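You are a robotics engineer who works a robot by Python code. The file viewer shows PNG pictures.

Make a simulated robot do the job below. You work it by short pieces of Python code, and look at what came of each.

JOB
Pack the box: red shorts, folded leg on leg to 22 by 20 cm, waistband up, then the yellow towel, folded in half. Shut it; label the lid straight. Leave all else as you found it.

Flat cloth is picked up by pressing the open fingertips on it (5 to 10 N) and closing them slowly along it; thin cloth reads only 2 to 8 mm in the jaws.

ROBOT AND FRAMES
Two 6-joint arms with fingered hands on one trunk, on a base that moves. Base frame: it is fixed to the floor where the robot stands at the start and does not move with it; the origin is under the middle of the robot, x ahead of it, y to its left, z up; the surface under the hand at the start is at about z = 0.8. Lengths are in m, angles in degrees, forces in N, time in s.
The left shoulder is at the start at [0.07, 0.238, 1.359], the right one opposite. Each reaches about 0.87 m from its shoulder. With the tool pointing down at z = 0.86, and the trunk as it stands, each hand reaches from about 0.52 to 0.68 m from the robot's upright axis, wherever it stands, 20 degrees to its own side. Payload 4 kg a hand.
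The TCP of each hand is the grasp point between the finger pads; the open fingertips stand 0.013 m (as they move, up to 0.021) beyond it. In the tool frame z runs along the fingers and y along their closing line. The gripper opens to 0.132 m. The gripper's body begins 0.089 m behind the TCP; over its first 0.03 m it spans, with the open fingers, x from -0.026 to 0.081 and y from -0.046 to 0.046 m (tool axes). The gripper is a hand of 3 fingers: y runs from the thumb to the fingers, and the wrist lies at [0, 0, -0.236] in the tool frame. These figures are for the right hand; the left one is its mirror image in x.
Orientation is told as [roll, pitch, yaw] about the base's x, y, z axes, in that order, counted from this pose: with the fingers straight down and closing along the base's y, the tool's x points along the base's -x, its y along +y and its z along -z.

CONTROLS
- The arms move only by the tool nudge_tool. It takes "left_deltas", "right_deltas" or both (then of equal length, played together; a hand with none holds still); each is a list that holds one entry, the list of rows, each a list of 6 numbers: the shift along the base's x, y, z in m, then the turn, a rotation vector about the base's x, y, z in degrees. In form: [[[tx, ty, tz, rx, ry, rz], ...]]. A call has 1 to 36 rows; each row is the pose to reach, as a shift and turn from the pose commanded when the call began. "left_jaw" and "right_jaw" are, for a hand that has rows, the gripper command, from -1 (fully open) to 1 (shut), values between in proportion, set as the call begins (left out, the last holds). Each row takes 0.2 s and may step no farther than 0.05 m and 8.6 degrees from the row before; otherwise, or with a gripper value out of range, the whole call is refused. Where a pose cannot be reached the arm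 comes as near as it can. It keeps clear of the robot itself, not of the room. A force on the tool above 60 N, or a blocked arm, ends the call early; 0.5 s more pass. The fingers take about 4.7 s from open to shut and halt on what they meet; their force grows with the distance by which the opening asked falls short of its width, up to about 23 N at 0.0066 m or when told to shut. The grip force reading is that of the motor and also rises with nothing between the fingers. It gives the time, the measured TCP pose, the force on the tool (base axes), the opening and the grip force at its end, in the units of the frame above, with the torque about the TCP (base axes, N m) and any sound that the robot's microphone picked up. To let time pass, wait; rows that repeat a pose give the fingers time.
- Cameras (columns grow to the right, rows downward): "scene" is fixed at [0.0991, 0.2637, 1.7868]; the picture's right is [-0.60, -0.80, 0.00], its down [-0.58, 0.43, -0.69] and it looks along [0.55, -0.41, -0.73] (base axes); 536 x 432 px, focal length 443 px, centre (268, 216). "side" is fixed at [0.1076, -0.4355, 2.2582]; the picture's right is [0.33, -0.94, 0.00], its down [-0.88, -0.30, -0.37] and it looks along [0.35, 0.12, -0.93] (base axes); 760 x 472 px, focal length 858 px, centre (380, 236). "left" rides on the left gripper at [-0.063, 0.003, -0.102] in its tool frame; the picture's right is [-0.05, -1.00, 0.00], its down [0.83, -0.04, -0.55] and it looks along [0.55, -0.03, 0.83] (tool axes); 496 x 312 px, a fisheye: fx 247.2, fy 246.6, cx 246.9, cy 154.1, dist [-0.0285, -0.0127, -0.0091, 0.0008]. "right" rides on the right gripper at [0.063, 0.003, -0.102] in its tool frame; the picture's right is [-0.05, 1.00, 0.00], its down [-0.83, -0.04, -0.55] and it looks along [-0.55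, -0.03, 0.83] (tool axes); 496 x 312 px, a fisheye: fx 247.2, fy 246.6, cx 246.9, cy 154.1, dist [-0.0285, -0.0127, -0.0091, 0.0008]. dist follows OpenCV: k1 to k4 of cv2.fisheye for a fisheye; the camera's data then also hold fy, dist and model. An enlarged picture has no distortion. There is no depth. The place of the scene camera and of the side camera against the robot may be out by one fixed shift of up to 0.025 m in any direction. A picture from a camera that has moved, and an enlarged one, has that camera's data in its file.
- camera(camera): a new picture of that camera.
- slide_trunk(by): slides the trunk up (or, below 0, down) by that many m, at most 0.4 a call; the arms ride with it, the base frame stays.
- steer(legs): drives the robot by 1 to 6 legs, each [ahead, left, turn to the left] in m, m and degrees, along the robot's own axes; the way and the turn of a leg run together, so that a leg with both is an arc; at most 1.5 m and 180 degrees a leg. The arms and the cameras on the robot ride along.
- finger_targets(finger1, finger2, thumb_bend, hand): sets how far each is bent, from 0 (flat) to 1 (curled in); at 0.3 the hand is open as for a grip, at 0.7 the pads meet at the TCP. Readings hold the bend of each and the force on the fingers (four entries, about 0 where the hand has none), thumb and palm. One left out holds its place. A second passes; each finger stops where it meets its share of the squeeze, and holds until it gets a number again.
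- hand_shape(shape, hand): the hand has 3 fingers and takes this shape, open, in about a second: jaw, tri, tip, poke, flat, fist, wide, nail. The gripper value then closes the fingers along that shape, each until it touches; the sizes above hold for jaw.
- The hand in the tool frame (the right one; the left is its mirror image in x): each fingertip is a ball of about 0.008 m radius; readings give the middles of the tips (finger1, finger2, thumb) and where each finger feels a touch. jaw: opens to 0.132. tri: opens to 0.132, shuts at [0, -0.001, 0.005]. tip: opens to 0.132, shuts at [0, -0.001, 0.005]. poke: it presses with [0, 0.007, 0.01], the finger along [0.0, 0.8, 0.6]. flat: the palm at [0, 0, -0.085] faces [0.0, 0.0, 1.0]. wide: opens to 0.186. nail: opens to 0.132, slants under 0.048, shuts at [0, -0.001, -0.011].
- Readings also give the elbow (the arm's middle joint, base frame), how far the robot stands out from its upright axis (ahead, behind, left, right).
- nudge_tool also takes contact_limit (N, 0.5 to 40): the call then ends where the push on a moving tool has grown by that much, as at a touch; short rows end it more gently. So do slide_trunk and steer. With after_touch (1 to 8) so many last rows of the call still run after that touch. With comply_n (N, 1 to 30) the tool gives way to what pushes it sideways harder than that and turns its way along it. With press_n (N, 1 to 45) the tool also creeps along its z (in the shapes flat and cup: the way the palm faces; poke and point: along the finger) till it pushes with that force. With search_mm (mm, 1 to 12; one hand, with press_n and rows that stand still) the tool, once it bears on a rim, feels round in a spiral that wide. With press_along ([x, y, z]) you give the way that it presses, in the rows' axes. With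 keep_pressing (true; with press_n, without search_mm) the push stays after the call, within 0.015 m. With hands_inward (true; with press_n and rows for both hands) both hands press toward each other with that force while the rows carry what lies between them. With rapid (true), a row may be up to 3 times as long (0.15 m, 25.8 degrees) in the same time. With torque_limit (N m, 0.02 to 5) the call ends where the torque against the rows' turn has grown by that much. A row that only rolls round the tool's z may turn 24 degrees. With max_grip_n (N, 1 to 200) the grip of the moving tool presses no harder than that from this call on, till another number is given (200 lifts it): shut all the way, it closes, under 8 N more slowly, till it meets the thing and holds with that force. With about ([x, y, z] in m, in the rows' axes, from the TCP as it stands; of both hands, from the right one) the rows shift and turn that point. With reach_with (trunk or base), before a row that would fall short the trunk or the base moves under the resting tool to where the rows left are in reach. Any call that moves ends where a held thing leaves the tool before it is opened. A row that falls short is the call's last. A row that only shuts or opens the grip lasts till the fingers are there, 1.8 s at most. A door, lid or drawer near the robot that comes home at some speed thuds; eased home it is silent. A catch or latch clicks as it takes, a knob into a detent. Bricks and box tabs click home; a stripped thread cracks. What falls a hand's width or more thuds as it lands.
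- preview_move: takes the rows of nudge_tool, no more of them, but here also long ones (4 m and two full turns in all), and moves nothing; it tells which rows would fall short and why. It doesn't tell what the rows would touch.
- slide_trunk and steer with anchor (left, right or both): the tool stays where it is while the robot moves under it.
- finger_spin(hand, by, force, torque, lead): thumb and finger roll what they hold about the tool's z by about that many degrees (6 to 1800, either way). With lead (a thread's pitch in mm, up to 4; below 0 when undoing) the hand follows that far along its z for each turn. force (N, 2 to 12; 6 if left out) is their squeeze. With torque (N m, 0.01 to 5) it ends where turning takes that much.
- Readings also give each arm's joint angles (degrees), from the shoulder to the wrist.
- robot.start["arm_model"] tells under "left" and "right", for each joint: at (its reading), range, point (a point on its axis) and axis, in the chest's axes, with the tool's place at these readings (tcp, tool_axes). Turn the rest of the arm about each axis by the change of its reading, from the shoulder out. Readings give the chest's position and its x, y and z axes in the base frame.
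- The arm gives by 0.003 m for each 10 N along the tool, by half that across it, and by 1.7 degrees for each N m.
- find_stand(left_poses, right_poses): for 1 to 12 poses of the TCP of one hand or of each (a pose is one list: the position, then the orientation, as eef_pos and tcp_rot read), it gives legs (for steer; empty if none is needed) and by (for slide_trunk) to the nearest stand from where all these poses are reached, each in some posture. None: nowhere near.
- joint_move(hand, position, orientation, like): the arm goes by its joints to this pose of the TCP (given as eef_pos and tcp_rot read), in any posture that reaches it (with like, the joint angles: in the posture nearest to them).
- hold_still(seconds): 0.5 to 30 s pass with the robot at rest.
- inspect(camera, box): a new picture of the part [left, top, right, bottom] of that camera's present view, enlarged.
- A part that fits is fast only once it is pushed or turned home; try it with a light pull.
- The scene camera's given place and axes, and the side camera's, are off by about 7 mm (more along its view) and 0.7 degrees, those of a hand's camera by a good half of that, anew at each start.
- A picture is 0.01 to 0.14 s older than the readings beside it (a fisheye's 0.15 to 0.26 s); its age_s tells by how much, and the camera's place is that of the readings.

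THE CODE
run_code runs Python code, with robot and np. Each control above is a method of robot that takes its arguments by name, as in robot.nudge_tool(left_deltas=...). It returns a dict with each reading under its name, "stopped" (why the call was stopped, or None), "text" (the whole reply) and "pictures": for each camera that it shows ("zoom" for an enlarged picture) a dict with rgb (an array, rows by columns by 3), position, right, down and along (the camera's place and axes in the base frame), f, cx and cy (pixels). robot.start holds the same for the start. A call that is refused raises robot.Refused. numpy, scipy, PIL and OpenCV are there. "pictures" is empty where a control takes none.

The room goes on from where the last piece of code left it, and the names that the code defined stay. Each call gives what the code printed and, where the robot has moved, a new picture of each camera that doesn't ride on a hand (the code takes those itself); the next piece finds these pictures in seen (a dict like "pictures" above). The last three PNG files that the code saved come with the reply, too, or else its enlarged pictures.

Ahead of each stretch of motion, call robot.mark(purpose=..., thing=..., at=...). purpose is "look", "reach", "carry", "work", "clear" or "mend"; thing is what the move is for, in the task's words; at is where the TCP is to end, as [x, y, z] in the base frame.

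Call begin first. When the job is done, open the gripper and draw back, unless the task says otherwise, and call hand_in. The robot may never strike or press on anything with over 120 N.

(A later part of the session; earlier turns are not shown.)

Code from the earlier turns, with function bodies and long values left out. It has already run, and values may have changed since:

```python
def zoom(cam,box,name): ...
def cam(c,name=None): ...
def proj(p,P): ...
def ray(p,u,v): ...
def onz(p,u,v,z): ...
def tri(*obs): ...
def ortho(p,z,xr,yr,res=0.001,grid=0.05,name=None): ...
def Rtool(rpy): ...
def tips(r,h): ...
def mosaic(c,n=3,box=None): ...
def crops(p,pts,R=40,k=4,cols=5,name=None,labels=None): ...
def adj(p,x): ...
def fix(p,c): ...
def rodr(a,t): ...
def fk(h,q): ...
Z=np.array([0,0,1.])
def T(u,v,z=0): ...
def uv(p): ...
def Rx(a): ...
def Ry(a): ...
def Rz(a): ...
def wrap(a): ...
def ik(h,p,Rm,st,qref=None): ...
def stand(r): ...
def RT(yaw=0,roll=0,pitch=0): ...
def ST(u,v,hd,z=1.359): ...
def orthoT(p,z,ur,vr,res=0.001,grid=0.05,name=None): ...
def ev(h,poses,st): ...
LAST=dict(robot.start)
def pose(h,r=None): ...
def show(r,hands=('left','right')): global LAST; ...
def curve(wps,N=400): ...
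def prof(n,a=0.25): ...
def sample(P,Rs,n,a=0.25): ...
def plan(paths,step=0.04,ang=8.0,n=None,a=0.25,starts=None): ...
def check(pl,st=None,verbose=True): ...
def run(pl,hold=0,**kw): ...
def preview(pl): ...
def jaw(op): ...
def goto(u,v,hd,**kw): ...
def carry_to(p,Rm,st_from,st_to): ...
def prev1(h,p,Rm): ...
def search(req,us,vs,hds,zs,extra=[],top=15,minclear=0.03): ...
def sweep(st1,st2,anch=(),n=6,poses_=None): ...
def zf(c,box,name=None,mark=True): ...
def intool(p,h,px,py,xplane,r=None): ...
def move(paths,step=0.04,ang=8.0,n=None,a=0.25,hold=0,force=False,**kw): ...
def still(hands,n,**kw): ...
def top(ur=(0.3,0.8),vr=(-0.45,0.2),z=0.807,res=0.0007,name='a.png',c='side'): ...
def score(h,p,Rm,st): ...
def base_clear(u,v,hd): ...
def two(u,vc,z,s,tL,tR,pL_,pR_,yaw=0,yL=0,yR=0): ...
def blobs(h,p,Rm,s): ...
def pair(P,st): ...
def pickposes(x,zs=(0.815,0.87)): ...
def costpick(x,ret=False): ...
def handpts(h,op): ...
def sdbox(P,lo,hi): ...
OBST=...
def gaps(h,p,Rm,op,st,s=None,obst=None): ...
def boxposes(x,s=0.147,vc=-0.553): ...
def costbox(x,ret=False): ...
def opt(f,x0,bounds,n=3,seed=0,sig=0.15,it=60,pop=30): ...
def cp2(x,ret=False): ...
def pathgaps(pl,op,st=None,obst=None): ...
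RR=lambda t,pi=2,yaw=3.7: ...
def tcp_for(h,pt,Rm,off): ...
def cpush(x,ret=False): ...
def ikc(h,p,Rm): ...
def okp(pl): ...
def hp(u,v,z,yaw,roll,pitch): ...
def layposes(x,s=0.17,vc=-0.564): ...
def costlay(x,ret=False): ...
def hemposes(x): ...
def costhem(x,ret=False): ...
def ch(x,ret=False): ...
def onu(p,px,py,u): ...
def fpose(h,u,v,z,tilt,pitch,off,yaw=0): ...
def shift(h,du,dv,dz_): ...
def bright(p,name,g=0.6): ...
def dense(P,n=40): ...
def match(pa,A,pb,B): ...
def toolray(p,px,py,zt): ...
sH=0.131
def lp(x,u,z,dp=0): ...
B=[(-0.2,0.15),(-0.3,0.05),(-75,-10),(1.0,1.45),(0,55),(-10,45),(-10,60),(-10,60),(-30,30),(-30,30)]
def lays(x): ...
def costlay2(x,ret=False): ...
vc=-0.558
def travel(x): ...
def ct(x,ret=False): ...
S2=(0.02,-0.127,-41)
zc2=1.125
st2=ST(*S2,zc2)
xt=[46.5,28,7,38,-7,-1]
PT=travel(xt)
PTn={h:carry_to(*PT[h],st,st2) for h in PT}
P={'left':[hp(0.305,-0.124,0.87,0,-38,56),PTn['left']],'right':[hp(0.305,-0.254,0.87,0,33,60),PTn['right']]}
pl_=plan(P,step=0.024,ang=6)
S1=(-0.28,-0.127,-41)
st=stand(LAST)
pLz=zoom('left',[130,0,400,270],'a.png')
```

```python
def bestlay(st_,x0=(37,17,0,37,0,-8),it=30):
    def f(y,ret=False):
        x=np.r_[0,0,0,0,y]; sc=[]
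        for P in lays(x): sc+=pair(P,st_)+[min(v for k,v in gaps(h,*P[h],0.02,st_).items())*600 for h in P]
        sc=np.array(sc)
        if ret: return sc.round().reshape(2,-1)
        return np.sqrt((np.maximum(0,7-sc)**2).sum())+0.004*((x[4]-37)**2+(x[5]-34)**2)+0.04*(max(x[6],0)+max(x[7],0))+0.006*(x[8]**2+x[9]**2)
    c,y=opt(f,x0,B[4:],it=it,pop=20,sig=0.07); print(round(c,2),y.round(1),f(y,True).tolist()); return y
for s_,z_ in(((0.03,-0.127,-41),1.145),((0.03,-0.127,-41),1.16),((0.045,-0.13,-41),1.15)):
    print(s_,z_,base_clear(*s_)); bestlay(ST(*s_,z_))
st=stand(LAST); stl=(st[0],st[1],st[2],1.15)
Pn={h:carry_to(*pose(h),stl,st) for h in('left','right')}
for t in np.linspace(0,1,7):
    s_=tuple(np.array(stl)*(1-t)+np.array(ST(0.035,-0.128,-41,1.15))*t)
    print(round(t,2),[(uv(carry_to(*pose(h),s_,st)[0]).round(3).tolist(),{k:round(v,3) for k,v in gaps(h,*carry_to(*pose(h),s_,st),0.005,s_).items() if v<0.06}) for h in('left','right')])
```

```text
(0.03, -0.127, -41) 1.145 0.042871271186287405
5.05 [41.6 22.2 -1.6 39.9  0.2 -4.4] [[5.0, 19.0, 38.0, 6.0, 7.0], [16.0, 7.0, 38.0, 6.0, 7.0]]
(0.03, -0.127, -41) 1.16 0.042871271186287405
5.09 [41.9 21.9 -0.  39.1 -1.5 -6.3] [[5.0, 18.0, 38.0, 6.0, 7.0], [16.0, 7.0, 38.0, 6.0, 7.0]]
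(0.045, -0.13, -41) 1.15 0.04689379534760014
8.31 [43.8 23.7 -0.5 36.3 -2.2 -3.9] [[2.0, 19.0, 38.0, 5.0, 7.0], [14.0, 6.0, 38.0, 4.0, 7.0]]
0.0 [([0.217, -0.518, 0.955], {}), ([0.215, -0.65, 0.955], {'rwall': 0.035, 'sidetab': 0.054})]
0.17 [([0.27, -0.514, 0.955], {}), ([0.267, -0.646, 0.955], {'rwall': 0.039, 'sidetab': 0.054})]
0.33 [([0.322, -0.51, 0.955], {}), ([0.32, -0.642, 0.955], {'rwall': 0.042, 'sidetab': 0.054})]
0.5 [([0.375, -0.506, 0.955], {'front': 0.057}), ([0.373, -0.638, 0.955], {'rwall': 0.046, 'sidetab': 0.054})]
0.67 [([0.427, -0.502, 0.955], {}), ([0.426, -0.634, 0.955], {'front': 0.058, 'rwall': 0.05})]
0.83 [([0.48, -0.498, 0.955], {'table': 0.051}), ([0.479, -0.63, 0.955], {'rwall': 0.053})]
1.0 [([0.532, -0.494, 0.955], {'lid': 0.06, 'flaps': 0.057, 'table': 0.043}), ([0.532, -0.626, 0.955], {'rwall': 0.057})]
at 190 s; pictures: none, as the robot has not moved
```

```python
show(robot.slide_trunk(by=float(1.15-LAST['chest position'][2])))
goto(0.022,-0.127,-41)
print(base_clear(*uv(LAST['chest position'])[:2],LAST['robot x, y, heading'][2]-5))
zf('scene',[290,140,500,330],'a.png'); cam('left','b.png'); cam('right','c.png')
```

```text
t=193.4 stopped=None base [-0.2756 -0.1432  1.1503] hd -41.8
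  left uvz [ 0.2171 -0.5172  0.955 ] yaw,roll,pitch [-101.9  -47.1    1.4] F [-0.2  0.3 -0.5] open 0.0038 grip 23.4 ff [0.0, 0.0, 0.1, 0.0, 0.0, 0.0] q [33.5, -11.7, 0.0, 104.1, 22.6, -101.6, 46.1]
  right uvz [ 0.2143 -0.6491  0.9556] yaw,roll,pitch [-91.9  26.7 -39. ] F [-0.3  0.7 -0.1] open 0.003 grip 23.1 ff [0.0, 0.1, 0.0, 0.1, 0.0, 0.2] q [63.6, -2.2, 0.0, 47.7, 44.3, -97.1, -36.2]
t=196.5 stopped=None base [ 0.0274 -0.1361  1.1503] hd -40.6
  left uvz [ 0.5277 -0.4993  0.955 ] yaw,roll,pitch [-100.1  -47.1    0.1] F [-0.9  0.4  0. ] open 0.0038 grip 22.6 ff [0.1, 0.0, 0.0, 0.1, 0.0, 0.1] q [33.5, -11.7, 0.0, 104.2, 22.6, -101.7, 46.1]
  right uvz [ 0.5279 -0.6316  0.9555] yaw,roll,pitch [-91.   27.4 -38.5] F [-0.6  0.8  0. ] open 0.003 grip 23.2 ff [0.0, 0.1, 0.0, 0.1, 0.0, 0.0] q [63.6, -2.2, 0.0, 47.8, 44.2, -97.1, -36.2]
0.03410234566003245
at 197 s; pictures: scene, side, a.png, b.png, c.png
```

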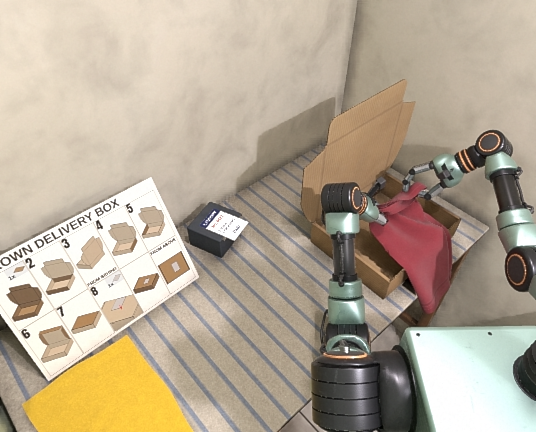

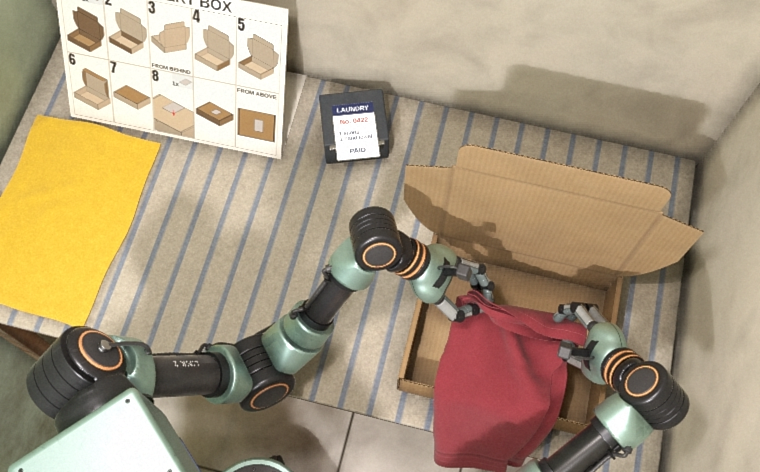

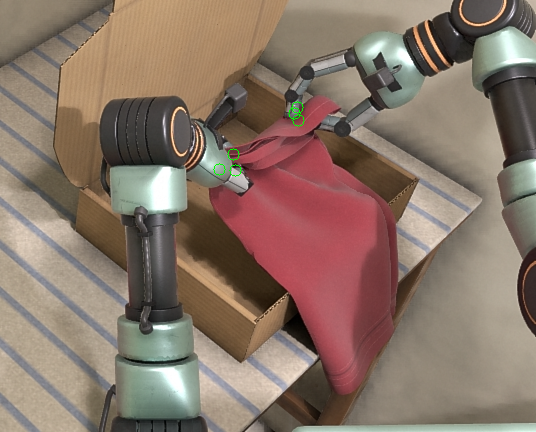

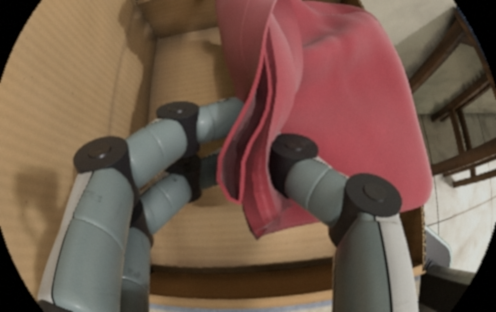

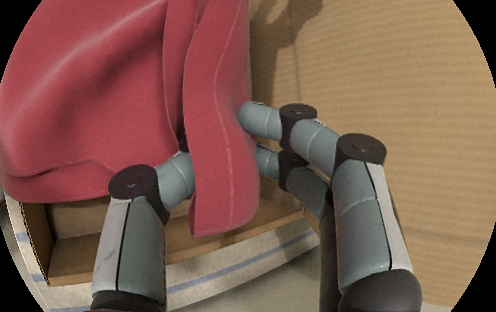

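```python
top((0.28,0.68),(-0.78,-0.36),0.88,0.0007,'a.png')
st=stand(LAST)
for vc in(-0.562,-0.568): y=bestlay(st,(41,22,0,39,0,-5))
```

```text
4.57 [41.7 22.6 -2.2 38.2  0.9 -5.9] [[5.0, 18.0, 38.0, 6.0, 7.0], [16.0, 7.0, 38.0, 6.0, 7.0]]
6.11 [40.2 23.3 -0.4 40.2 -1.4 -7.1] [[4.0, 19.0, 38.0, 6.0, 7.0], [15.0, 9.0, 37.0, 5.0, 7.0]]
at 197 s; pictures: a.png
```

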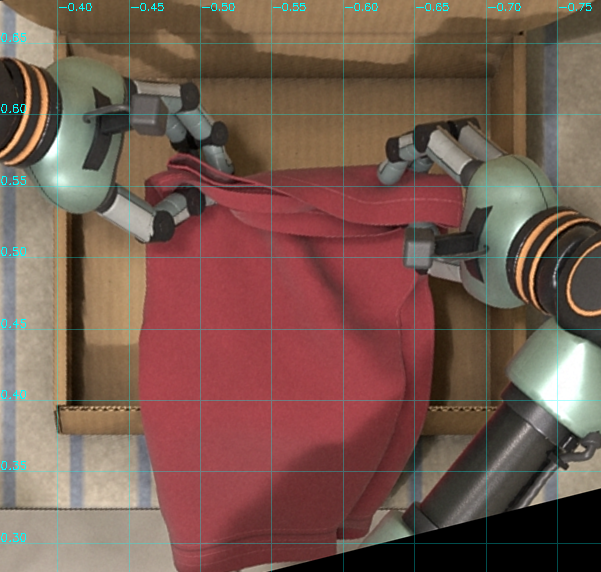

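```python
pS=zf('scene',[395,240,475,325],'a.png'); pD=zf('side',[420,400,570,472],'b.png')
```

```text
at 197 s; pictures: a.png, b.png
```

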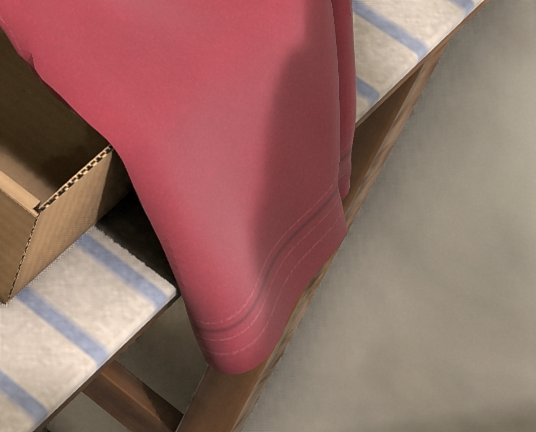

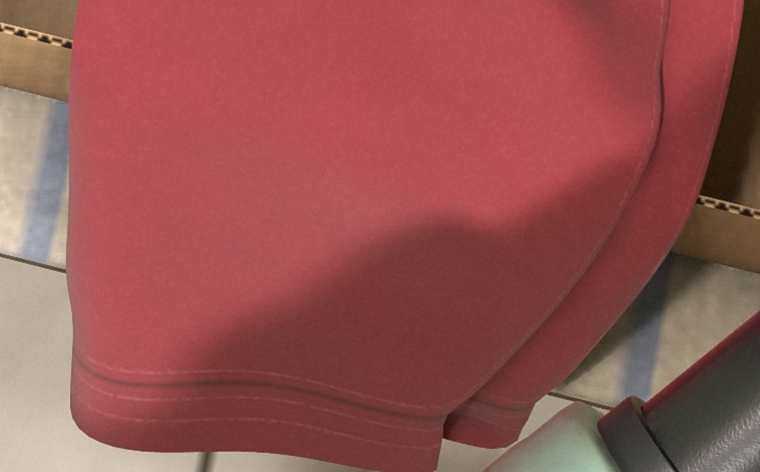

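```python
for nm,o in dict(upR=((pS,346,233),(pD,436,470)),lowR=((pS,346,200),(pD,517,442)),seamR=((pS,335,190),(pD,443,420)),left=((pS,225,373),(pD,85,436)),seamL=((pS,197,330),(pD,76,368))).items():
    X,e=tri(*o); print(nm,uv(X).round(4),np.round(e,4))
```

```text
upR [ 0.3119 -0.6093  0.7525] [0.0007 0.0007]
lowR [ 0.3272 -0.6349  0.7453] [0.0022 0.0022]
seamR [ 0.3251 -0.6053  0.7814] [0.0006 0.0006]
left [ 0.3014 -0.4927  0.74  ] [0.0047 0.0047]
seamL [ 0.3199 -0.4839  0.7675] [0.0062 0.0062]
at 197 s; pictures: none, as the robot has not moved
```

```python
vc=-0.563
def bestlay(st_,x0=(41,17,8,35,0,-5),it=35,wp=0.08,uu=0.562):
    def f(y,ret=False):
        x=np.r_[0,0,0,0,y]; sc=[]
        for P,op in((lp(x,uu,0.832),0.005),(lp(x,uu+0.012,0.845),0.04)): sc+=pair(P,st_)+[min(v for k,v in gaps(h,*P[h],op,st_).items())*700 for h in P]
        sc=np.array(sc)
        if ret: return sc.round().reshape(2,-1)
        return np.sqrt((np.maximum(0,6-sc)**2).sum())+0.004*((x[4]-40)**2+(x[5]-30)**2)+0.04*max(x[6],0)+wp*max(x[7],0)+0.006*(x[8]**2+x[9]**2)
    c,y=opt(f,x0,B[4:],it=it,pop=20,sig=0.07); print(round(c,2),y.round(1),f(y,True).tolist()); return y
for wp in(0.08,0.2,0.4): y=bestlay(st,wp=wp)
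for dzt in(-0.04,): y=bestlay((st[0],st[1],st[2],st[3]+dzt),wp=0.2)
```

```text
3.26 [40.9 19.1 -0.7 32.4  0.6 -5.5] [[11.0, 13.0, 37.0, 6.0, 10.0], [14.0, 6.0, 37.0, 6.0, 13.0]]
6.72 [39.  14.3 -0.4 26.   1.3 -9.2] [[9.0, 12.0, 27.0, 8.0, 11.0], [13.0, 6.0, 27.0, 6.0, 14.0]]
11.57 [40.3  7.6  0.8 22.5  0.8 -9.4] [[9.0, 9.0, 20.0, 7.0, 11.0], [13.0, 6.0, 20.0, 6.0, 15.0]]
6.62 [34.4 14.9  1.4 26.1  0.8 -7.2] [[6.0, 13.0, 23.0, 6.0, 11.0], [10.0, 7.0, 23.0, 6.0, 14.0]]
at 197 s; pictures: none, as the robot has not moved
```

```python
xl=np.r_[0,0,0,0,40,15,0,26,0,-8]; xm=np.r_[0,0,0,0,43,22,3,32,-3,-5]
A=lp(xm,0.547,0.895); Bp=lp(xl,0.562,0.832)
pl_=plan({h:[A[h],Bp[h]] for h in A},step=0.02,ang=5)
assert check(pl_) and okp(pl_); pathgaps(pl_,0.005)
robot.mark(purpose='carry',thing='red shorts',at=Bp['left'][0].tolist())
run(pl_)
zf('scene',[310,160,490,330],'a.png'); cam('left','b.png'); cam('right','c.png')
```

```text
plan left rows 9 margin 4 maxdq 2 v range -0.35 -0.15 bad [] qend [ 30.  -8.  89.  21. -90.  48.] elbow [ 0.34 -0.15  0.89]
 plan right rows 9 margin 13 maxdq 4 v range -0.74 -0.51 bad [] qend [ 63. -10.  33.  20. -79. -29.] elbow [ 0.18 -0.51  1.03]
  gaps left {'lw': 0.01, 'lid': 0.031, 'flaps': 0.028, 'table': 0.012}
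  gaps right {'rw': 0.043, 'table': 0.015}
t=199.3 stopped=None base [ 0.028  -0.1358  1.1503] hd -40.6
  left uvz [ 0.5626 -0.4974  0.8318] yaw,roll,pitch [-89.8 -40.   -0.2] F [-0.7 -0.1  0.1] open 0.0038 grip 23.1 ff [0.0, 0.0, 0.1, 0.0, 0.0, 0.0] q [29.3, -7.8, 0.0, 89.6, 21.3, -89.9, 48.4]
  right uvz [ 0.5629 -0.6283  0.8319] yaw,roll,pitch [-97.4  11.4 -27.6] F [-0.9  1.   0.4] open 0.0029 grip 23.3 ff [0.1, 0.0, 0.0, 0.0, 0.0, 0.0] q [62.5, -10.4, 0.0, 34.1, 19.7, -79.8, -28.3]
   left joints allow a turn about the tool's z of: [220.0, -120.0] | right joints allow a turn about the tool's z of: [200.0, -140.0]
at 199 s; pictures: scene, side, a.png, b.png, c.png
```

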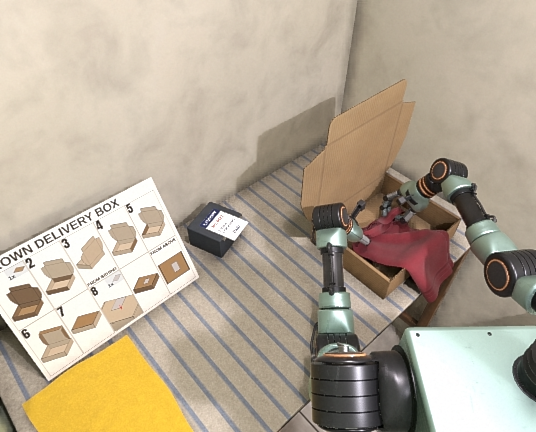

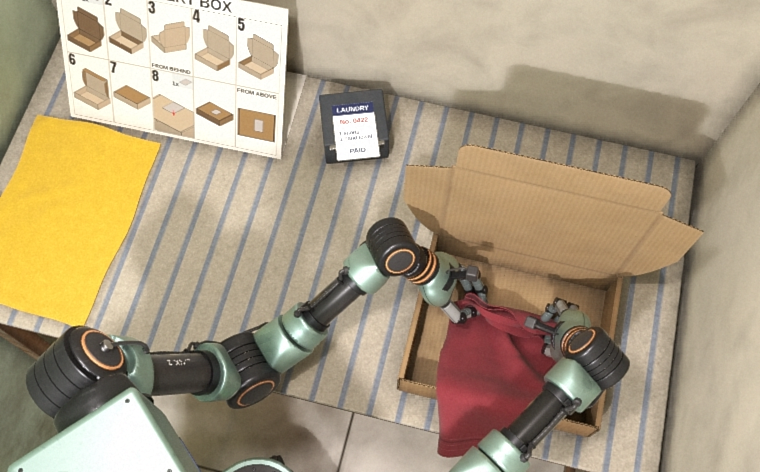

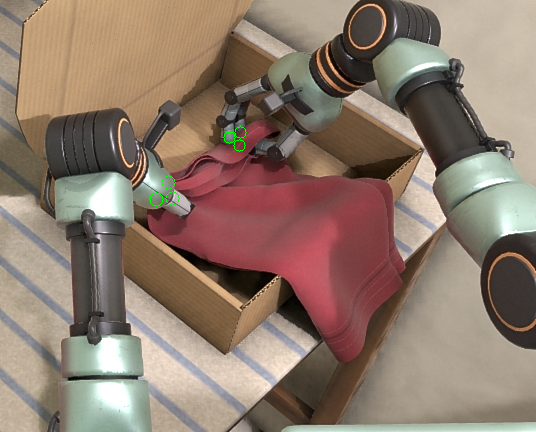

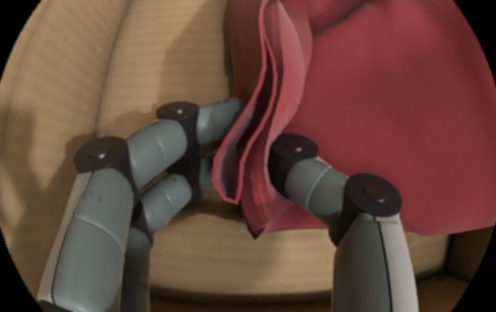

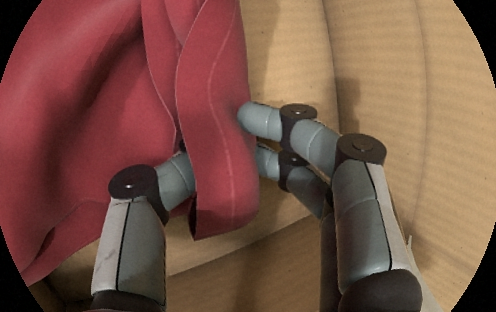

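```python
robot.mark(purpose='clear',thing='red shorts',at=(pose('left')[0]+Z*0.1).tolist())
for h in('left','right'):
    show(robot.finger_targets(finger1=0.39,finger2=0.39,thumb_bend=0.70,hand=h),(h,)); print(LAST[h+'_fingertips'])
zf('scene',[330,170,450,270],'a.png'); cam('left','b.png'); cam('right','c.png')
```

```text
t=200.7 stopped=None base [ 0.028  -0.1358  1.1503] hd -40.6
  left uvz [ 0.5627 -0.4973  0.8321] yaw,roll,pitch [-89.9 -40.   -0.1] F [-0.4  0.5  0.3] open 0.0485 grip 0.0 ff [0.0, 0.0, 0.0, 0.0, 0.0, 0.0] q [29.3, -7.8, 0.0, 89.7, 21.2, -89.9, 48.4]
[[-0.012, 0.0545, 0.0074], [0.0117, 0.0532, 0.0059], [-0.0004, -0.0096, 0.004]]
t=202.7 stopped=None base [ 0.0281 -0.1359  1.1503] hd -40.6
  right uvz [ 0.5618 -0.6281  0.8316] yaw,roll,pitch [-97.4  11.4 -27.8] F [-0.2  0.4 -0.1] open 0.054 grip 0.0 ff [0.0, 0.1, 0.0, 0.0, 0.0, 0.1] q [61.8, -10.4, 0.0, 35.3, 19.6, -80.3, -28.2]
[[0.0114, 0.0588, 0.0054], [-0.0124, 0.0592, 0.0043], [-0.0005, -0.0088, 0.0044]]
at 203 s; pictures: scene, side, a.png, b.png, c.png
```

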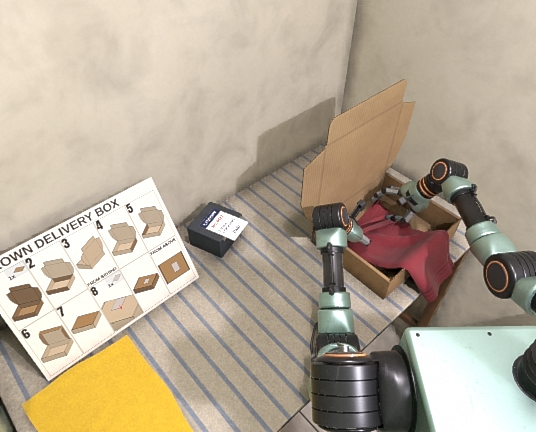

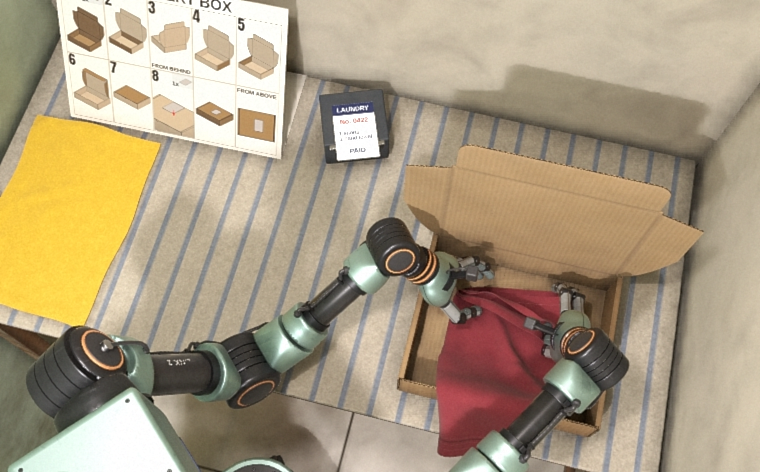

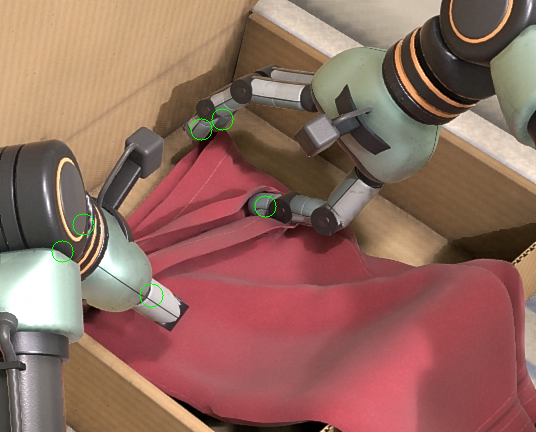

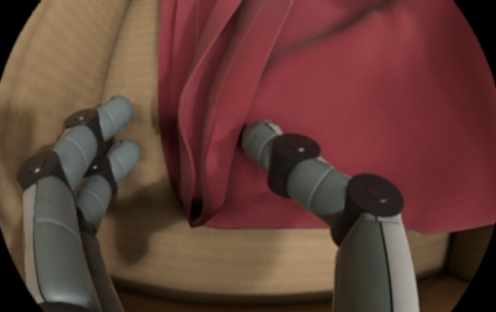

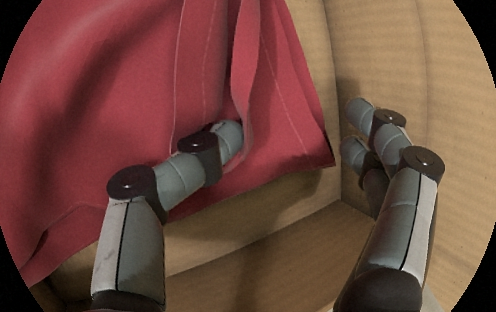

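```python
oT=np.array([0,-0.009,0.004])
for h in('left','right'): print(uv(tips(LAST,h)).round(3))
vl_=uv(tips(LAST,'left')[2])[1]; vr_=uv(tips(LAST,'right')[2])[1]
P={'left':[fpose('left',0.566,vl_,0.826,-41,9,oT),fpose('left',0.578,vl_,0.828,-43,18,oT),fpose('left',0.574,vl_+0.004,0.875,-45,18,oT)],
   'right':[fpose('right',0.573,vr_,0.822,16,34,oT,-8),fpose('right',0.589,vr_,0.825,17,42,oT,-8),fpose('right',0.585,vr_,0.875,18,44,oT,-8)]}
pl_=plan(P,step=0.012,ang=4)
print(check(pl_),okp(pl_))
def gaps_f(pl,opF,opT):
    st_=stand(LAST)
    for h,(p,r,_) in pl.items():
        HF=handpts(h,opF); HT=handpts(h,opT); H=np.vstack([HF[:12],HT[12:]]); m={}
        for i in range(len(p)):
            Pw=uv(H[:,:3]@r[i].as_matrix().T+p[i])
            for k,b in OBST.items(): m[k]=min(m.get(k,9),float((sdbox(Pw,*b)-H[:,3]).min()))
        print(' ',h,{k:round(v,3) for k,v in m.items() if v<0.04})
gaps_f(pl_,0.10,0.002)
```

```text
[[ 0.622 -0.51   0.835]
 [ 0.622 -0.492  0.82 ]
 [ 0.553 -0.5    0.829]]
[[ 0.617 -0.623  0.855]
 [ 0.616 -0.647  0.851]
 [ 0.556 -0.627  0.824]]
 plan left rows 14 margin 2 maxdq 2 v range -0.35 -0.15 bad [] qend [ 26. -11. 100.  13. -84.  38.] elbow [ 0.32 -0.15  0.88]
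 plan right rows 14 margin 13 maxdq 2 v range -0.68 -0.50 bad [] qend [ 55.  -9.  50.  31. -75. -34.] elbow [ 0.17 -0.5   0.99]
True True
  left {'lw': 0.002, 'lid': -0.002, 'flaps': -0.002, 'table': 0.013}
  right {'rw': 0.029, 'lid': 0.007, 'flaps': 0.007, 'table': 0.013}
at 203 s; pictures: scene, side
```

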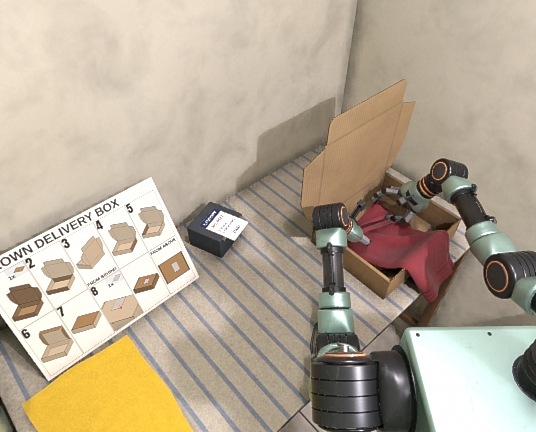

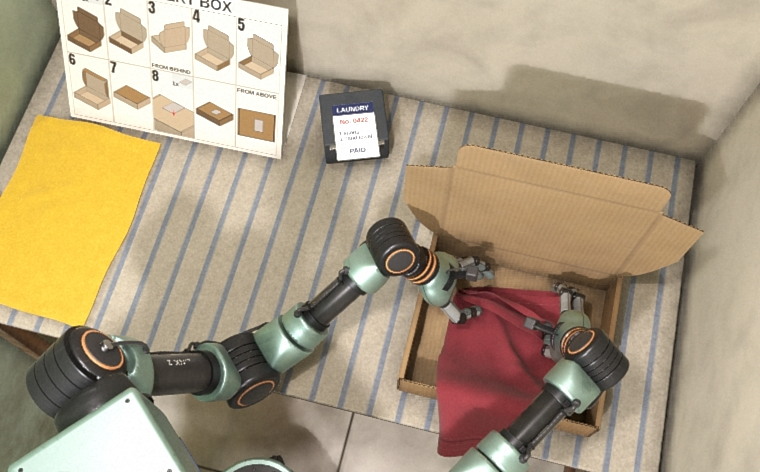

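```python
P['left']=[fpose('left',0.563,vl_,0.827,-40,9,oT),fpose('left',0.572,vl_,0.830,-40.5,17,oT),fpose('left',0.571,vl_+0.006,0.875,-44,17,oT)]
pl_=plan(P,step=0.012,ang=4); assert check(pl_) and okp(pl_); gaps_f(pl_,0.10,0.002)
robot.mark(purpose='work',thing='hems of the red shorts',at=P['left'][-1][0].tolist())
run(pl_)
zf('scene',[330,170,450,270],'a.png'); cam('left','b.png'); cam('right','c.png')
```

```text
plan left rows 13 margin -1 maxdq 3 v range -0.35 -0.15 bad [6, 7] qend [ 26. -11. 100.  12. -86.  39.] elbow [ 0.32 -0.15  0.88]
 plan right rows 13 margin 13 maxdq 3 v range -0.68 -0.50 bad [] qend [ 55.  -9.  50.  31. -75. -34.] elbow [ 0.17 -0.5   0.99]
Traceback (most recent call last):
  File "code125", line 2, in <module>
    pl_=plan(P,step=0.012,ang=4); assert check(pl_) and okp(pl_); gaps_f(pl_,0.10,0.002)
                                         ^^^^^^^^^^^^^^^^^^^^^^^
AssertionError
at 203 s; pictures: none, as the robot has not moved
```

```python
P['left']=[fpose('left',0.563,vl_+0.001,0.827,-40.5,6,oT),fpose('left',0.571,vl_+0.002,0.831,-41.5,12,oT),fpose('left',0.569,vl_+0.008,0.875,-44,13,oT)]
pl_=plan(P,step=0.012,ang=4); assert check(pl_) and okp(pl_); gaps_f(pl_,0.094,0.002)
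robot.mark(purpose='work',thing='hems of the red shorts',at=P['left'][-1][0].tolist())
run(pl_)
zf('scene',[330,170,450,270],'a.png'); cam('left','b.png'); cam('right','c.png')
```

```text
plan left rows 13 margin 5 maxdq 2 v range -0.35 -0.15 bad [] qend [ 27.  -9.  99.  16. -88.  42.] elbow [ 0.33 -0.15  0.88]
 plan right rows 13 margin 13 maxdq 3 v range -0.68 -0.50 bad [] qend [ 55.  -9.  50.  31. -75. -34.] elbow [ 0.17 -0.5   0.99]
  left {'lw': 0.008, 'lid': 0.004, 'flaps': 0.002, 'table': 0.013}
  right {'rw': 0.029, 'lid': 0.01, 'flaps': 0.009, 'table': 0.013}
t=205.9 stopped=None base [ 0.028  -0.1358  1.1503] hd -40.6
  left uvz [ 0.5775 -0.4893  0.8794] yaw,roll,pitch [-89.8 -43.7 -13.1] F [-0.2  0.6  0. ] open 0.0536 grip 0.1 ff [0.0, 0.0, 0.1, 0.0, 0.0, 0.0] q [27.1, -9.4, 0.0, 99.7, 15.5, -88.2, 42.0]
  right uvz [ 0.5883 -0.6275  0.8835] yaw,roll,pitch [-95.6  12.4 -45.2] F [-0.6  0.2  0.1] open 0.0543 grip 0.1 ff [0.0, 0.1, 0.0, 0.0, 0.0, 0.1] q [54.4, -9.1, 0.0, 51.2, 30.6, -75.9, -33.8]
   left joints allow a turn about the tool's z of: [210.0, -130.0] | right joints allow a turn about the tool's z of: [200.0, -130.0]
at 206 s; pictures: scene, side, a.png, b.png, c.png
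```

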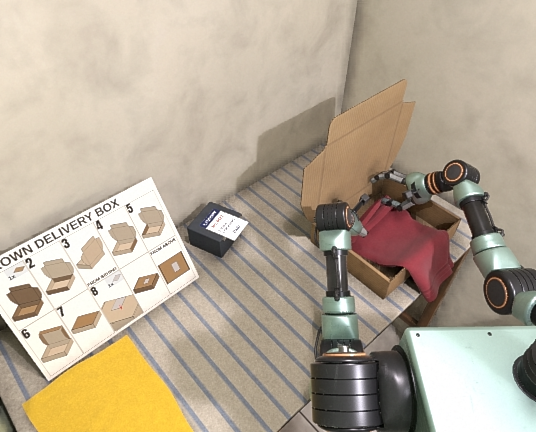

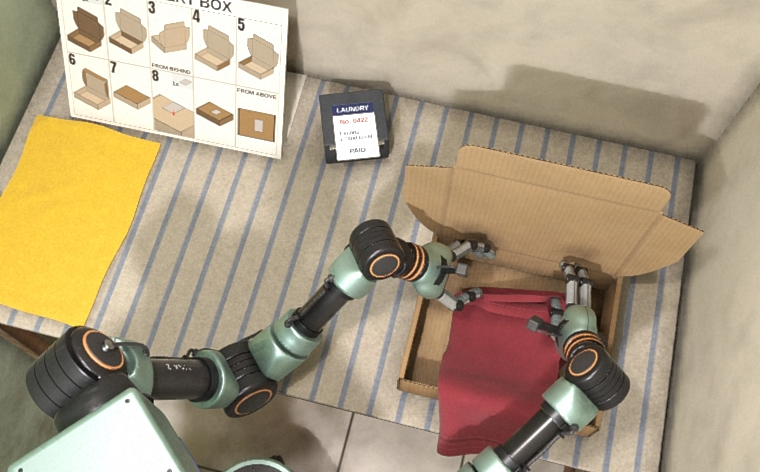

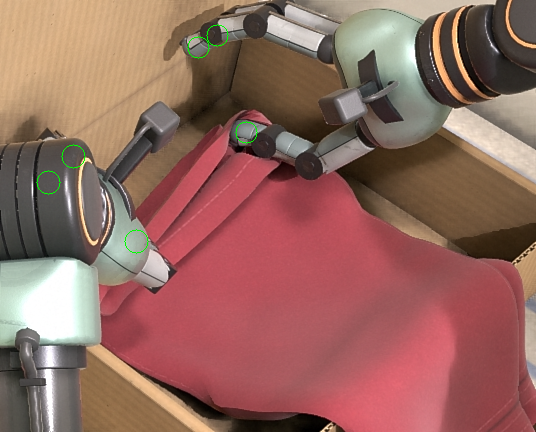

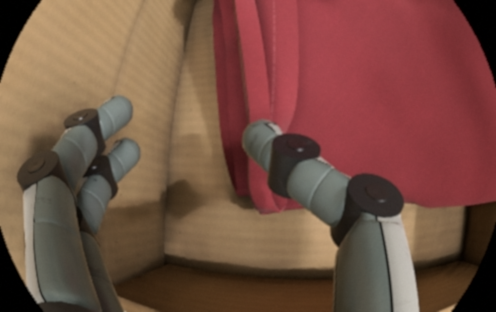

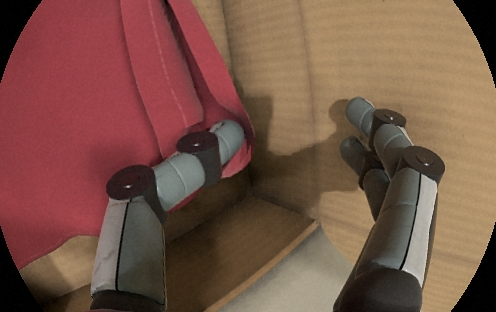

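```python
pRz=zoom('right',[90,0,320,230],'a.png'); pLz=zoom('left',[150,0,380,230],'b.png'); bright(pLz,'b.png',0.7)
pD=top((0.48,0.68),(-0.72,-0.42),0.82,0.0004,'c.png')
```

```text
a.png (496, 496, 3) {'position': array([ 0.564 , -0.5414,  0.9695]), 'right': array([ 0.729 , -0.0822,  0.6794]), 'down': array([-0.2659, -0.9487,  0.1705]), 'along': array([ 0.6306, -0.305 , -0.7136]), 'f': 376.5, 'cx': 358.2, 'cy': 352.0, 'age_s': 0.214}
b.png (496, 496, 3) {'position': array([ 0.5928, -0.4148,  0.9944]), 'right': array([-0.9739, -0.1263, -0.1888]), 'down': array([-0.0923,  0.9795, -0.1793]), 'along': array([ 0.2075, -0.1573, -0.9655]), 'f': 398.8, 'cx': 198.9, 'cy': 348.1, 'age_s': 0.234}
at 206 s; pictures: a.png, b.png, c.png
```

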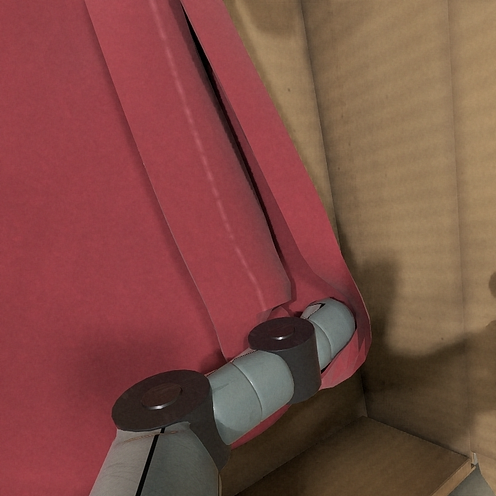

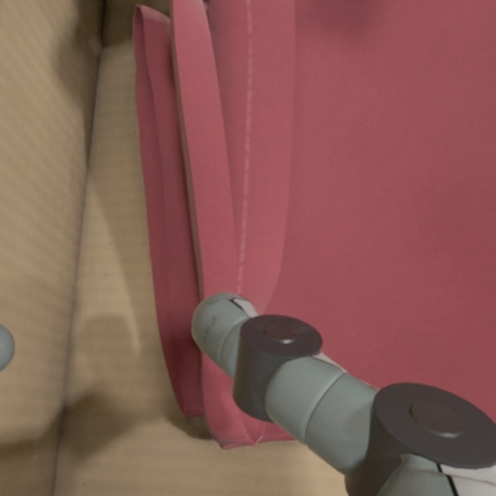

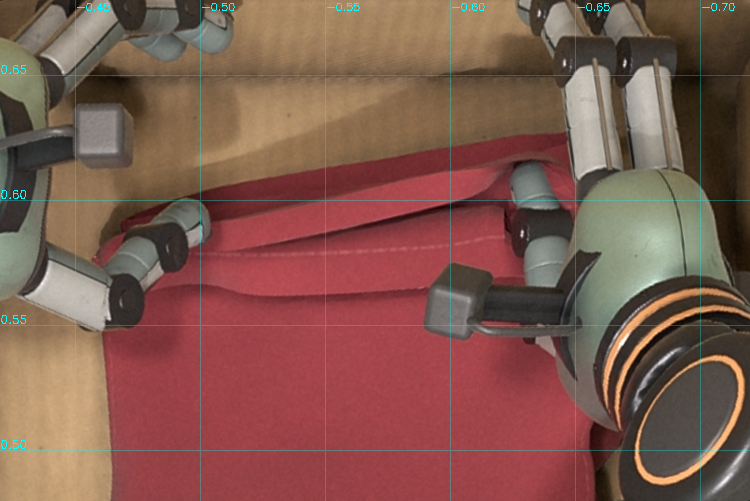

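```python
P={'right':[fpose('right',0.595,-0.632,0.838,17,48,oT,-8),fpose('right',0.572,-0.632,0.838,16,36,oT,-8),fpose('right',0.545,-0.630,0.852,16,26,oT,-8),fpose('right',0.535,-0.628,0.878,17,26,oT,-8)]}
pl_=plan(P,step=0.012,ang=4); assert check(pl_) and okp(pl_); gaps_f(pl_,0.10,0.002)
st=stand(LAST); print(min(pair({'left':pose('left'),'right':(pl_['right'][0][i],pl_['right'][1][i].as_matrix())},st)[2] for i in range(len(pl_['right'][0]))))
robot.mark(purpose='mend',thing='hem corner of the red shorts',at=P['right'][-1][0].tolist())
run(pl_)
pRz=zoom('right',[130,0,360,230],'a.png'); pLz=zoom('left',[150,0,380,230],'b.png'); bright(pLz,'b.png',0.7)
zf('scene',[340,180,440,260],'c.png')
```

```text
plan right rows 16 margin 14 maxdq 4 v range -0.68 -0.50 bad [] qend [ 60.  -9.  47.  22. -92. -26.] elbow [ 0.18 -0.51  1.02]
  right {'rw': 0.032, 'lid': 0.006, 'flaps': 0.004, 'table': 0.027}
34.76122897025336
t=209.4 stopped=None base [ 0.028  -0.1358  1.1503] hd -40.6
  right uvz [ 0.541  -0.6307  0.8858] yaw,roll,pitch [-97.7  13.3 -28.1] F [-0.3  0.1  0. ] open 0.0543 grip 0.1 ff [0.0, 0.1, 0.0, 0.0, 0.0, 0.0] q [60.0, -9.0, 0.0, 48.6, 21.9, -92.2, -25.1]
   right joints allow a turn about the tool's z of: [190.0, -140.0]
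a.png (496, 496, 3) {'position': array([ 0.5477, -0.5483,  0.9911]), 'right': array([ 0.8994, -0.1027,  0.425 ]), 'down': array([-0.2207, -0.9457,  0.2388]), 'along': array([ 0.3773, -0.3085, -0.8732]), 'f': 403.5, 'cx': 252.9, 'cy': 344.4, 'age_s': 0.24}
b.png (496, 496, 3) {'position': array([ 0.5924, -0.4149,  0.9942]), 'right': array([-0.9739, -0.1262, -0.1889]), 'down': array([-0.0921,  0.9795, -0.1794]), 'along': array([ 0.2076, -0.1573, -0.9655]), 'f': 398.8, 'cx': 198.9, 'cy': 348.1, 'age_s': 0.227}
at 210 s; pictures: scene, side, a.png, b.png, c.png
```

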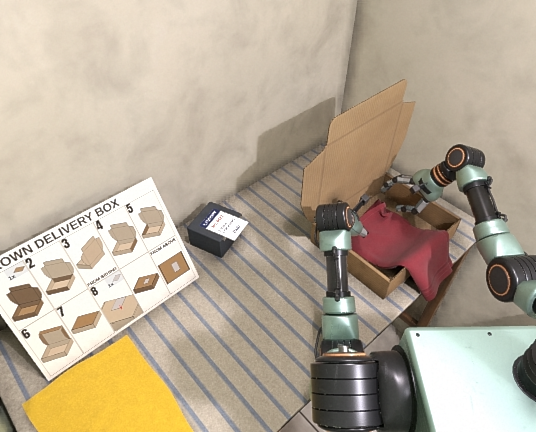

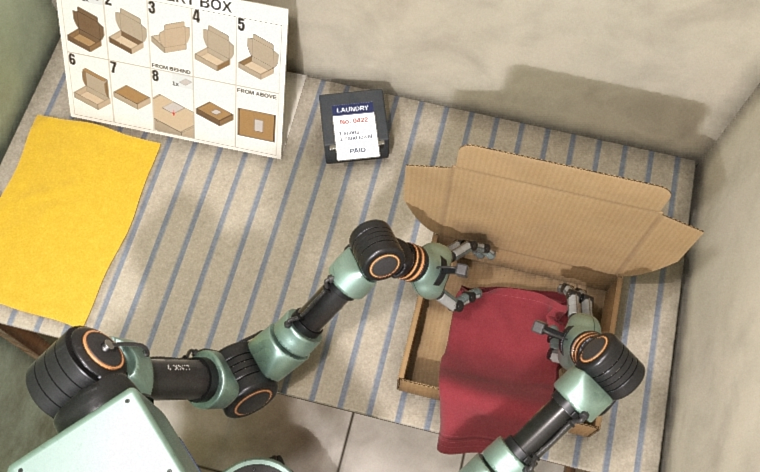

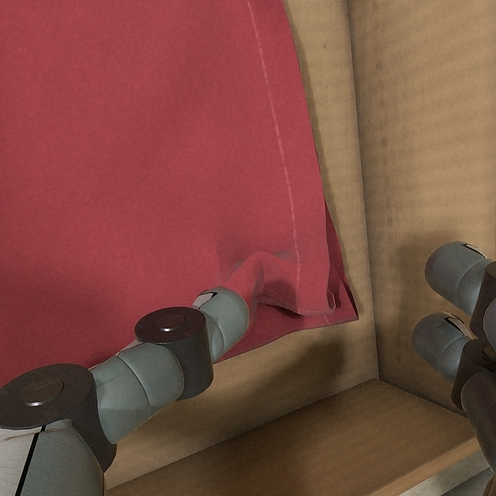

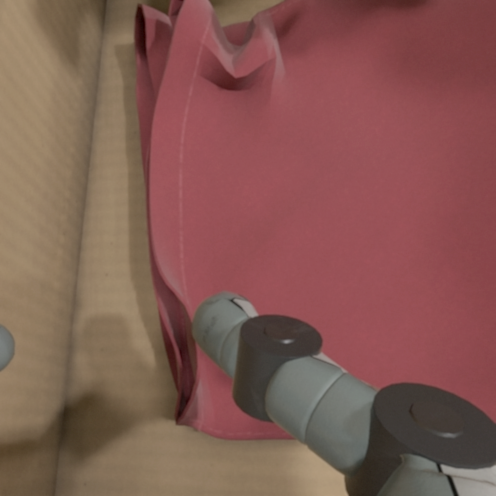

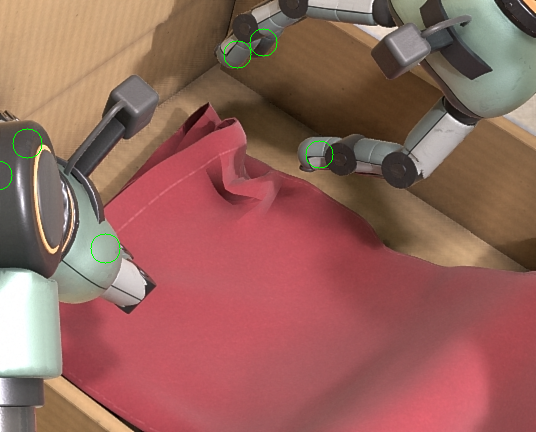

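```python
pS=zf('scene',[395,240,475,325],'a.png'); pD=zf('side',[420,380,570,472],'b.png'); top((0.28,0.68),(-0.78,-0.36),0.815,0.0007,'c.png')
```

```text
at 210 s; pictures: a.png, b.png, c.png
```

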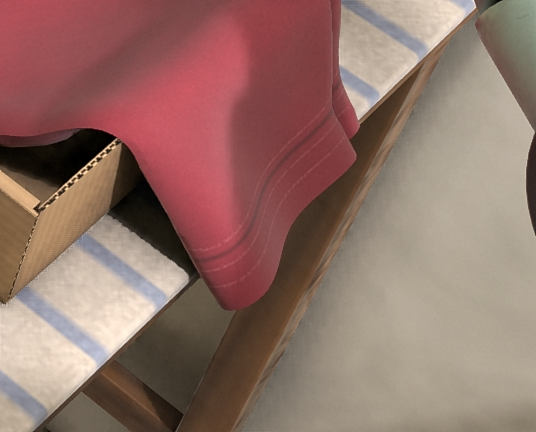

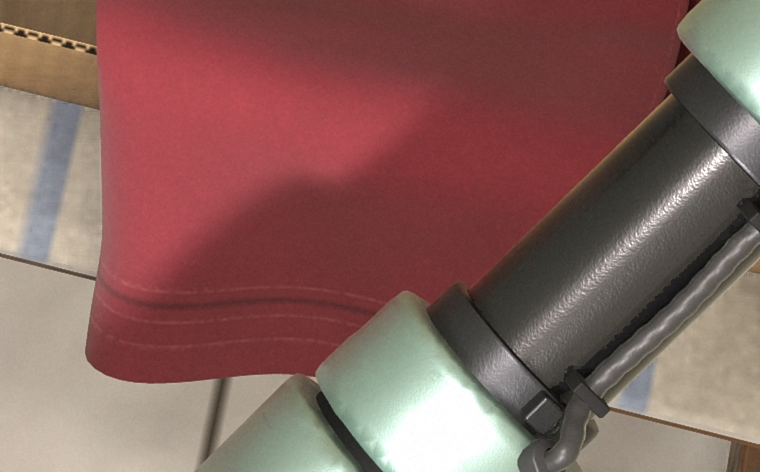

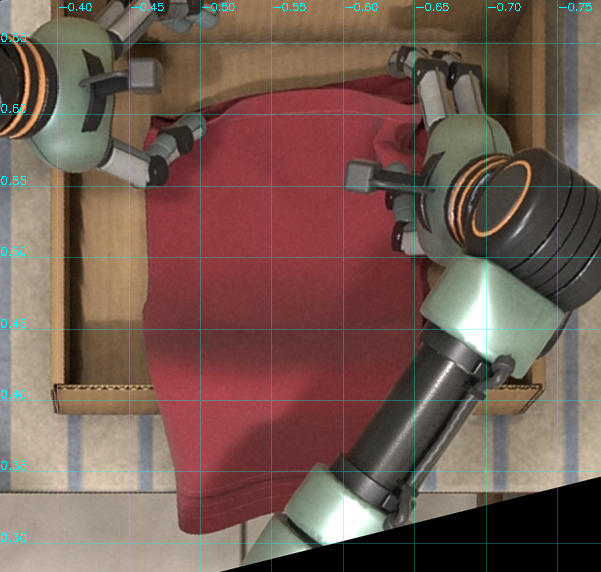

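```python
vW=-0.556; st=stand(LAST)
WP=[(0.28,0.765,66),(0.326,0.757,68),(0.326,0.785,68),(0.312,0.825,62),(0.32,0.89,52),(0.42,0.96,40),(0.52,0.925,30),(0.57,0.84,25)]
for zc in(1.15,1.22,1.30,1.36):
  for tl,yw in((0,0),(10,0),(-10,0),(0,-12),(12,-12)):
    st_=(st[0],st[1],st[2],zc); out=[]; gp=[]
    for u,z,pi in WP:
        p_,R_=fpose('right',u,vW,z,tl,pi,oT,yw); out.append(round(score('right',p_,R_,st_)))
        g=gaps('right',p_,R_,0.005,st_); gp.append(round(1000*min(g['sidetab'],0.099)))
    s=ik('right',*fpose('right',*WP[1][:1],vW,WP[1][1],tl,WP[1][2],oT,yw),st_)
    print(zc,tl,yw,out,gp,None if s is None else (s['q'].round(0),uv(s['el']).round(2)))
```

```text
1.15 0 0 [23, 30, 26, 16, 10, -14, -17, -12] [-57, -43, -43, -45, -36, 86, 99, 99] (array([-15.,   8., 114.,  57., -48., -54.]), array([-0.14, -0.36,  0.83]))
1.15 10 0 [29, 36, 31, 22, 17, 0, -3, 0] [-89, -60, -65, -81, -76, 52, 99, 99] (array([ -9.,  14., 108.,  70., -55., -58.]), array([-0.14, -0.4 ,  0.84]))
1.15 -10 0 [20, 15, 14, 12, -8, -45, -33, -25] [-41, -1, -1, -5, 31, 99, 99, 99] (array([-19.,  -1., 118.,  43., -42., -52.]), array([-0.13, -0.31,  0.84]))
1.15 0 -12 [19, 12, 12, 12, -5, -37, -26, -18] [-40, 4, 4, -3, 26, 99, 99, 99] (array([-19.,  -2., 118.,  41., -42., -47.]), array([-0.13, -0.3 ,  0.84]))
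1.15 12 -12 [24, 31, 26, 17, 12, -4, -8, -5] [-62, -44, -45, -48, -45, 64, 99, 99] (array([-14.,   9., 113.,  59., -48., -50.]), array([-0.14, -0.37,  0.84]))
1.22 0 0 [33, 29, 30, 26, 17, -20, -18, -11] [-49, -40, -41, -30, -6, 78, 99, 99] (array([-14.,   6., 101.,  66., -43., -70.]), array([-0.13, -0.35,  0.9 ]))
1.22 10 0 [41, 34, 35, 32, 23, 1, -4, 1] [-71, -53, -55, -44, -35, 36, 99, 99] (array([ -9.,  11.,  95.,  76., -52., -73.]), array([-0.13, -0.39,  0.9 ]))
1.22 -10 0 [26, 15, 15, 16, -2, -46, -34, -22] [-39, -2, -1, -1, 42, 99, 99, 99] (array([-18.,  -1., 104.,  55., -34., -67.]), array([-0.13, -0.31,  0.91]))
1.22 0 -12 [25, 14, 13, 14, -1, -38, -27, -16] [-38, 2, 3, 2, 38, 99, 99, 99] (array([-19.,  -2., 105.,  53., -34., -61.]), array([-0.13, -0.31,  0.91]))
1.22 12 -12 [34, 30, 30, 27, 18, -9, -10, -3] [-54, -40, -42, -31, -12, 53, 99, 99] (array([-14.,   7., 100.,  68., -43., -66.]), array([-0.13, -0.36,  0.9 ]))
1.3 0 0 [31, 26, 27, 30, 23, -18, -17, -5] [-42, -31, -34, 1, 43, 96, 99, 99] (array([-10.,   4.,  82.,  81., -39., -91.]), array([-0.11, -0.36,  0.98]))
1.3 10 0 [36, 31, 32, 34, 33, 0, -4, -70] [-43, -38, -29, 0, 27, 60, 99, 99] (array([ -4.,   8.,  76.,  85., -50., -92.]), array([-0.1 , -0.4 ,  0.98]))
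1.3 -10 0 [20, 16, 16, 16, 3, -39, -34, -16] [-35, -7, -5, 11, 74, 99, 99, 99] (array([-14.,  -1.,  86.,  77., -28., -92.]), array([-0.11, -0.33,  0.98]))
1.3 0 -12 [20, 14, 14, 15, 4, -33, -28, -10] [-34, -3, -1, 13, 71, 99, 99, 99] (array([-15.,  -1.,  86.,  76., -27., -87.]), array([-0.11, -0.32,  0.98]))
1.3 12 -12 [32, 27, 28, 31, 28, -9, -9, -69] [-43, -31, -35, 0, 39, 74, 99, 99] (array([ -9.,   5.,  81.,  83., -40., -88.]), array([-0.11, -0.37,  0.98]))
1.36 0 0 [31, 24, 25, 27, 22, -14, -17, -71] [-32, -18, -10, 18, 79, 99, 99, 99] (array([ -4.,   4.,  64., -84.,  39.,  69.]), array([-0.08, -0.38,  1.04]))
1.36 10 0 [34, 30, 30, 32, 31, 0, -2, -72] [-27, -10, -6, 21, 74, 99, 99, 99] (array([  2.,   7.,  57., -86.,  50.,  71.]), array([-0.07, -0.42,  1.04]))
1.36 -10 0 [20, 16, 16, 16, 6, -31, -30, -70] [-30, -8, 0, 20, 94, 99, 99, 99] (array([ -8.,  -0.,  68., -80.,  28.,  62.]), array([-0.09, -0.35,  1.04]))
1.36 0 -12 [19, 15, 15, 15, 7, -27, -24, -70] [-29, -5, 4, 22, 95, 99, 99, 99] (array([ -9.,  -1.,  69., -81.,  26.,  67.]), array([-0.09, -0.34,  1.04]))
1.36 12 -12 [31, 25, 26, 29, 26, -7, -6, -71] [-33, -18, -11, 16, 75, 99, 99, 99] (array([ -3.,   4.,  63., -83.,  40.,  73.]), array([-0.08, -0.38,  1.04]))
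at 210 s; pictures: none, as the robot has not moved
```

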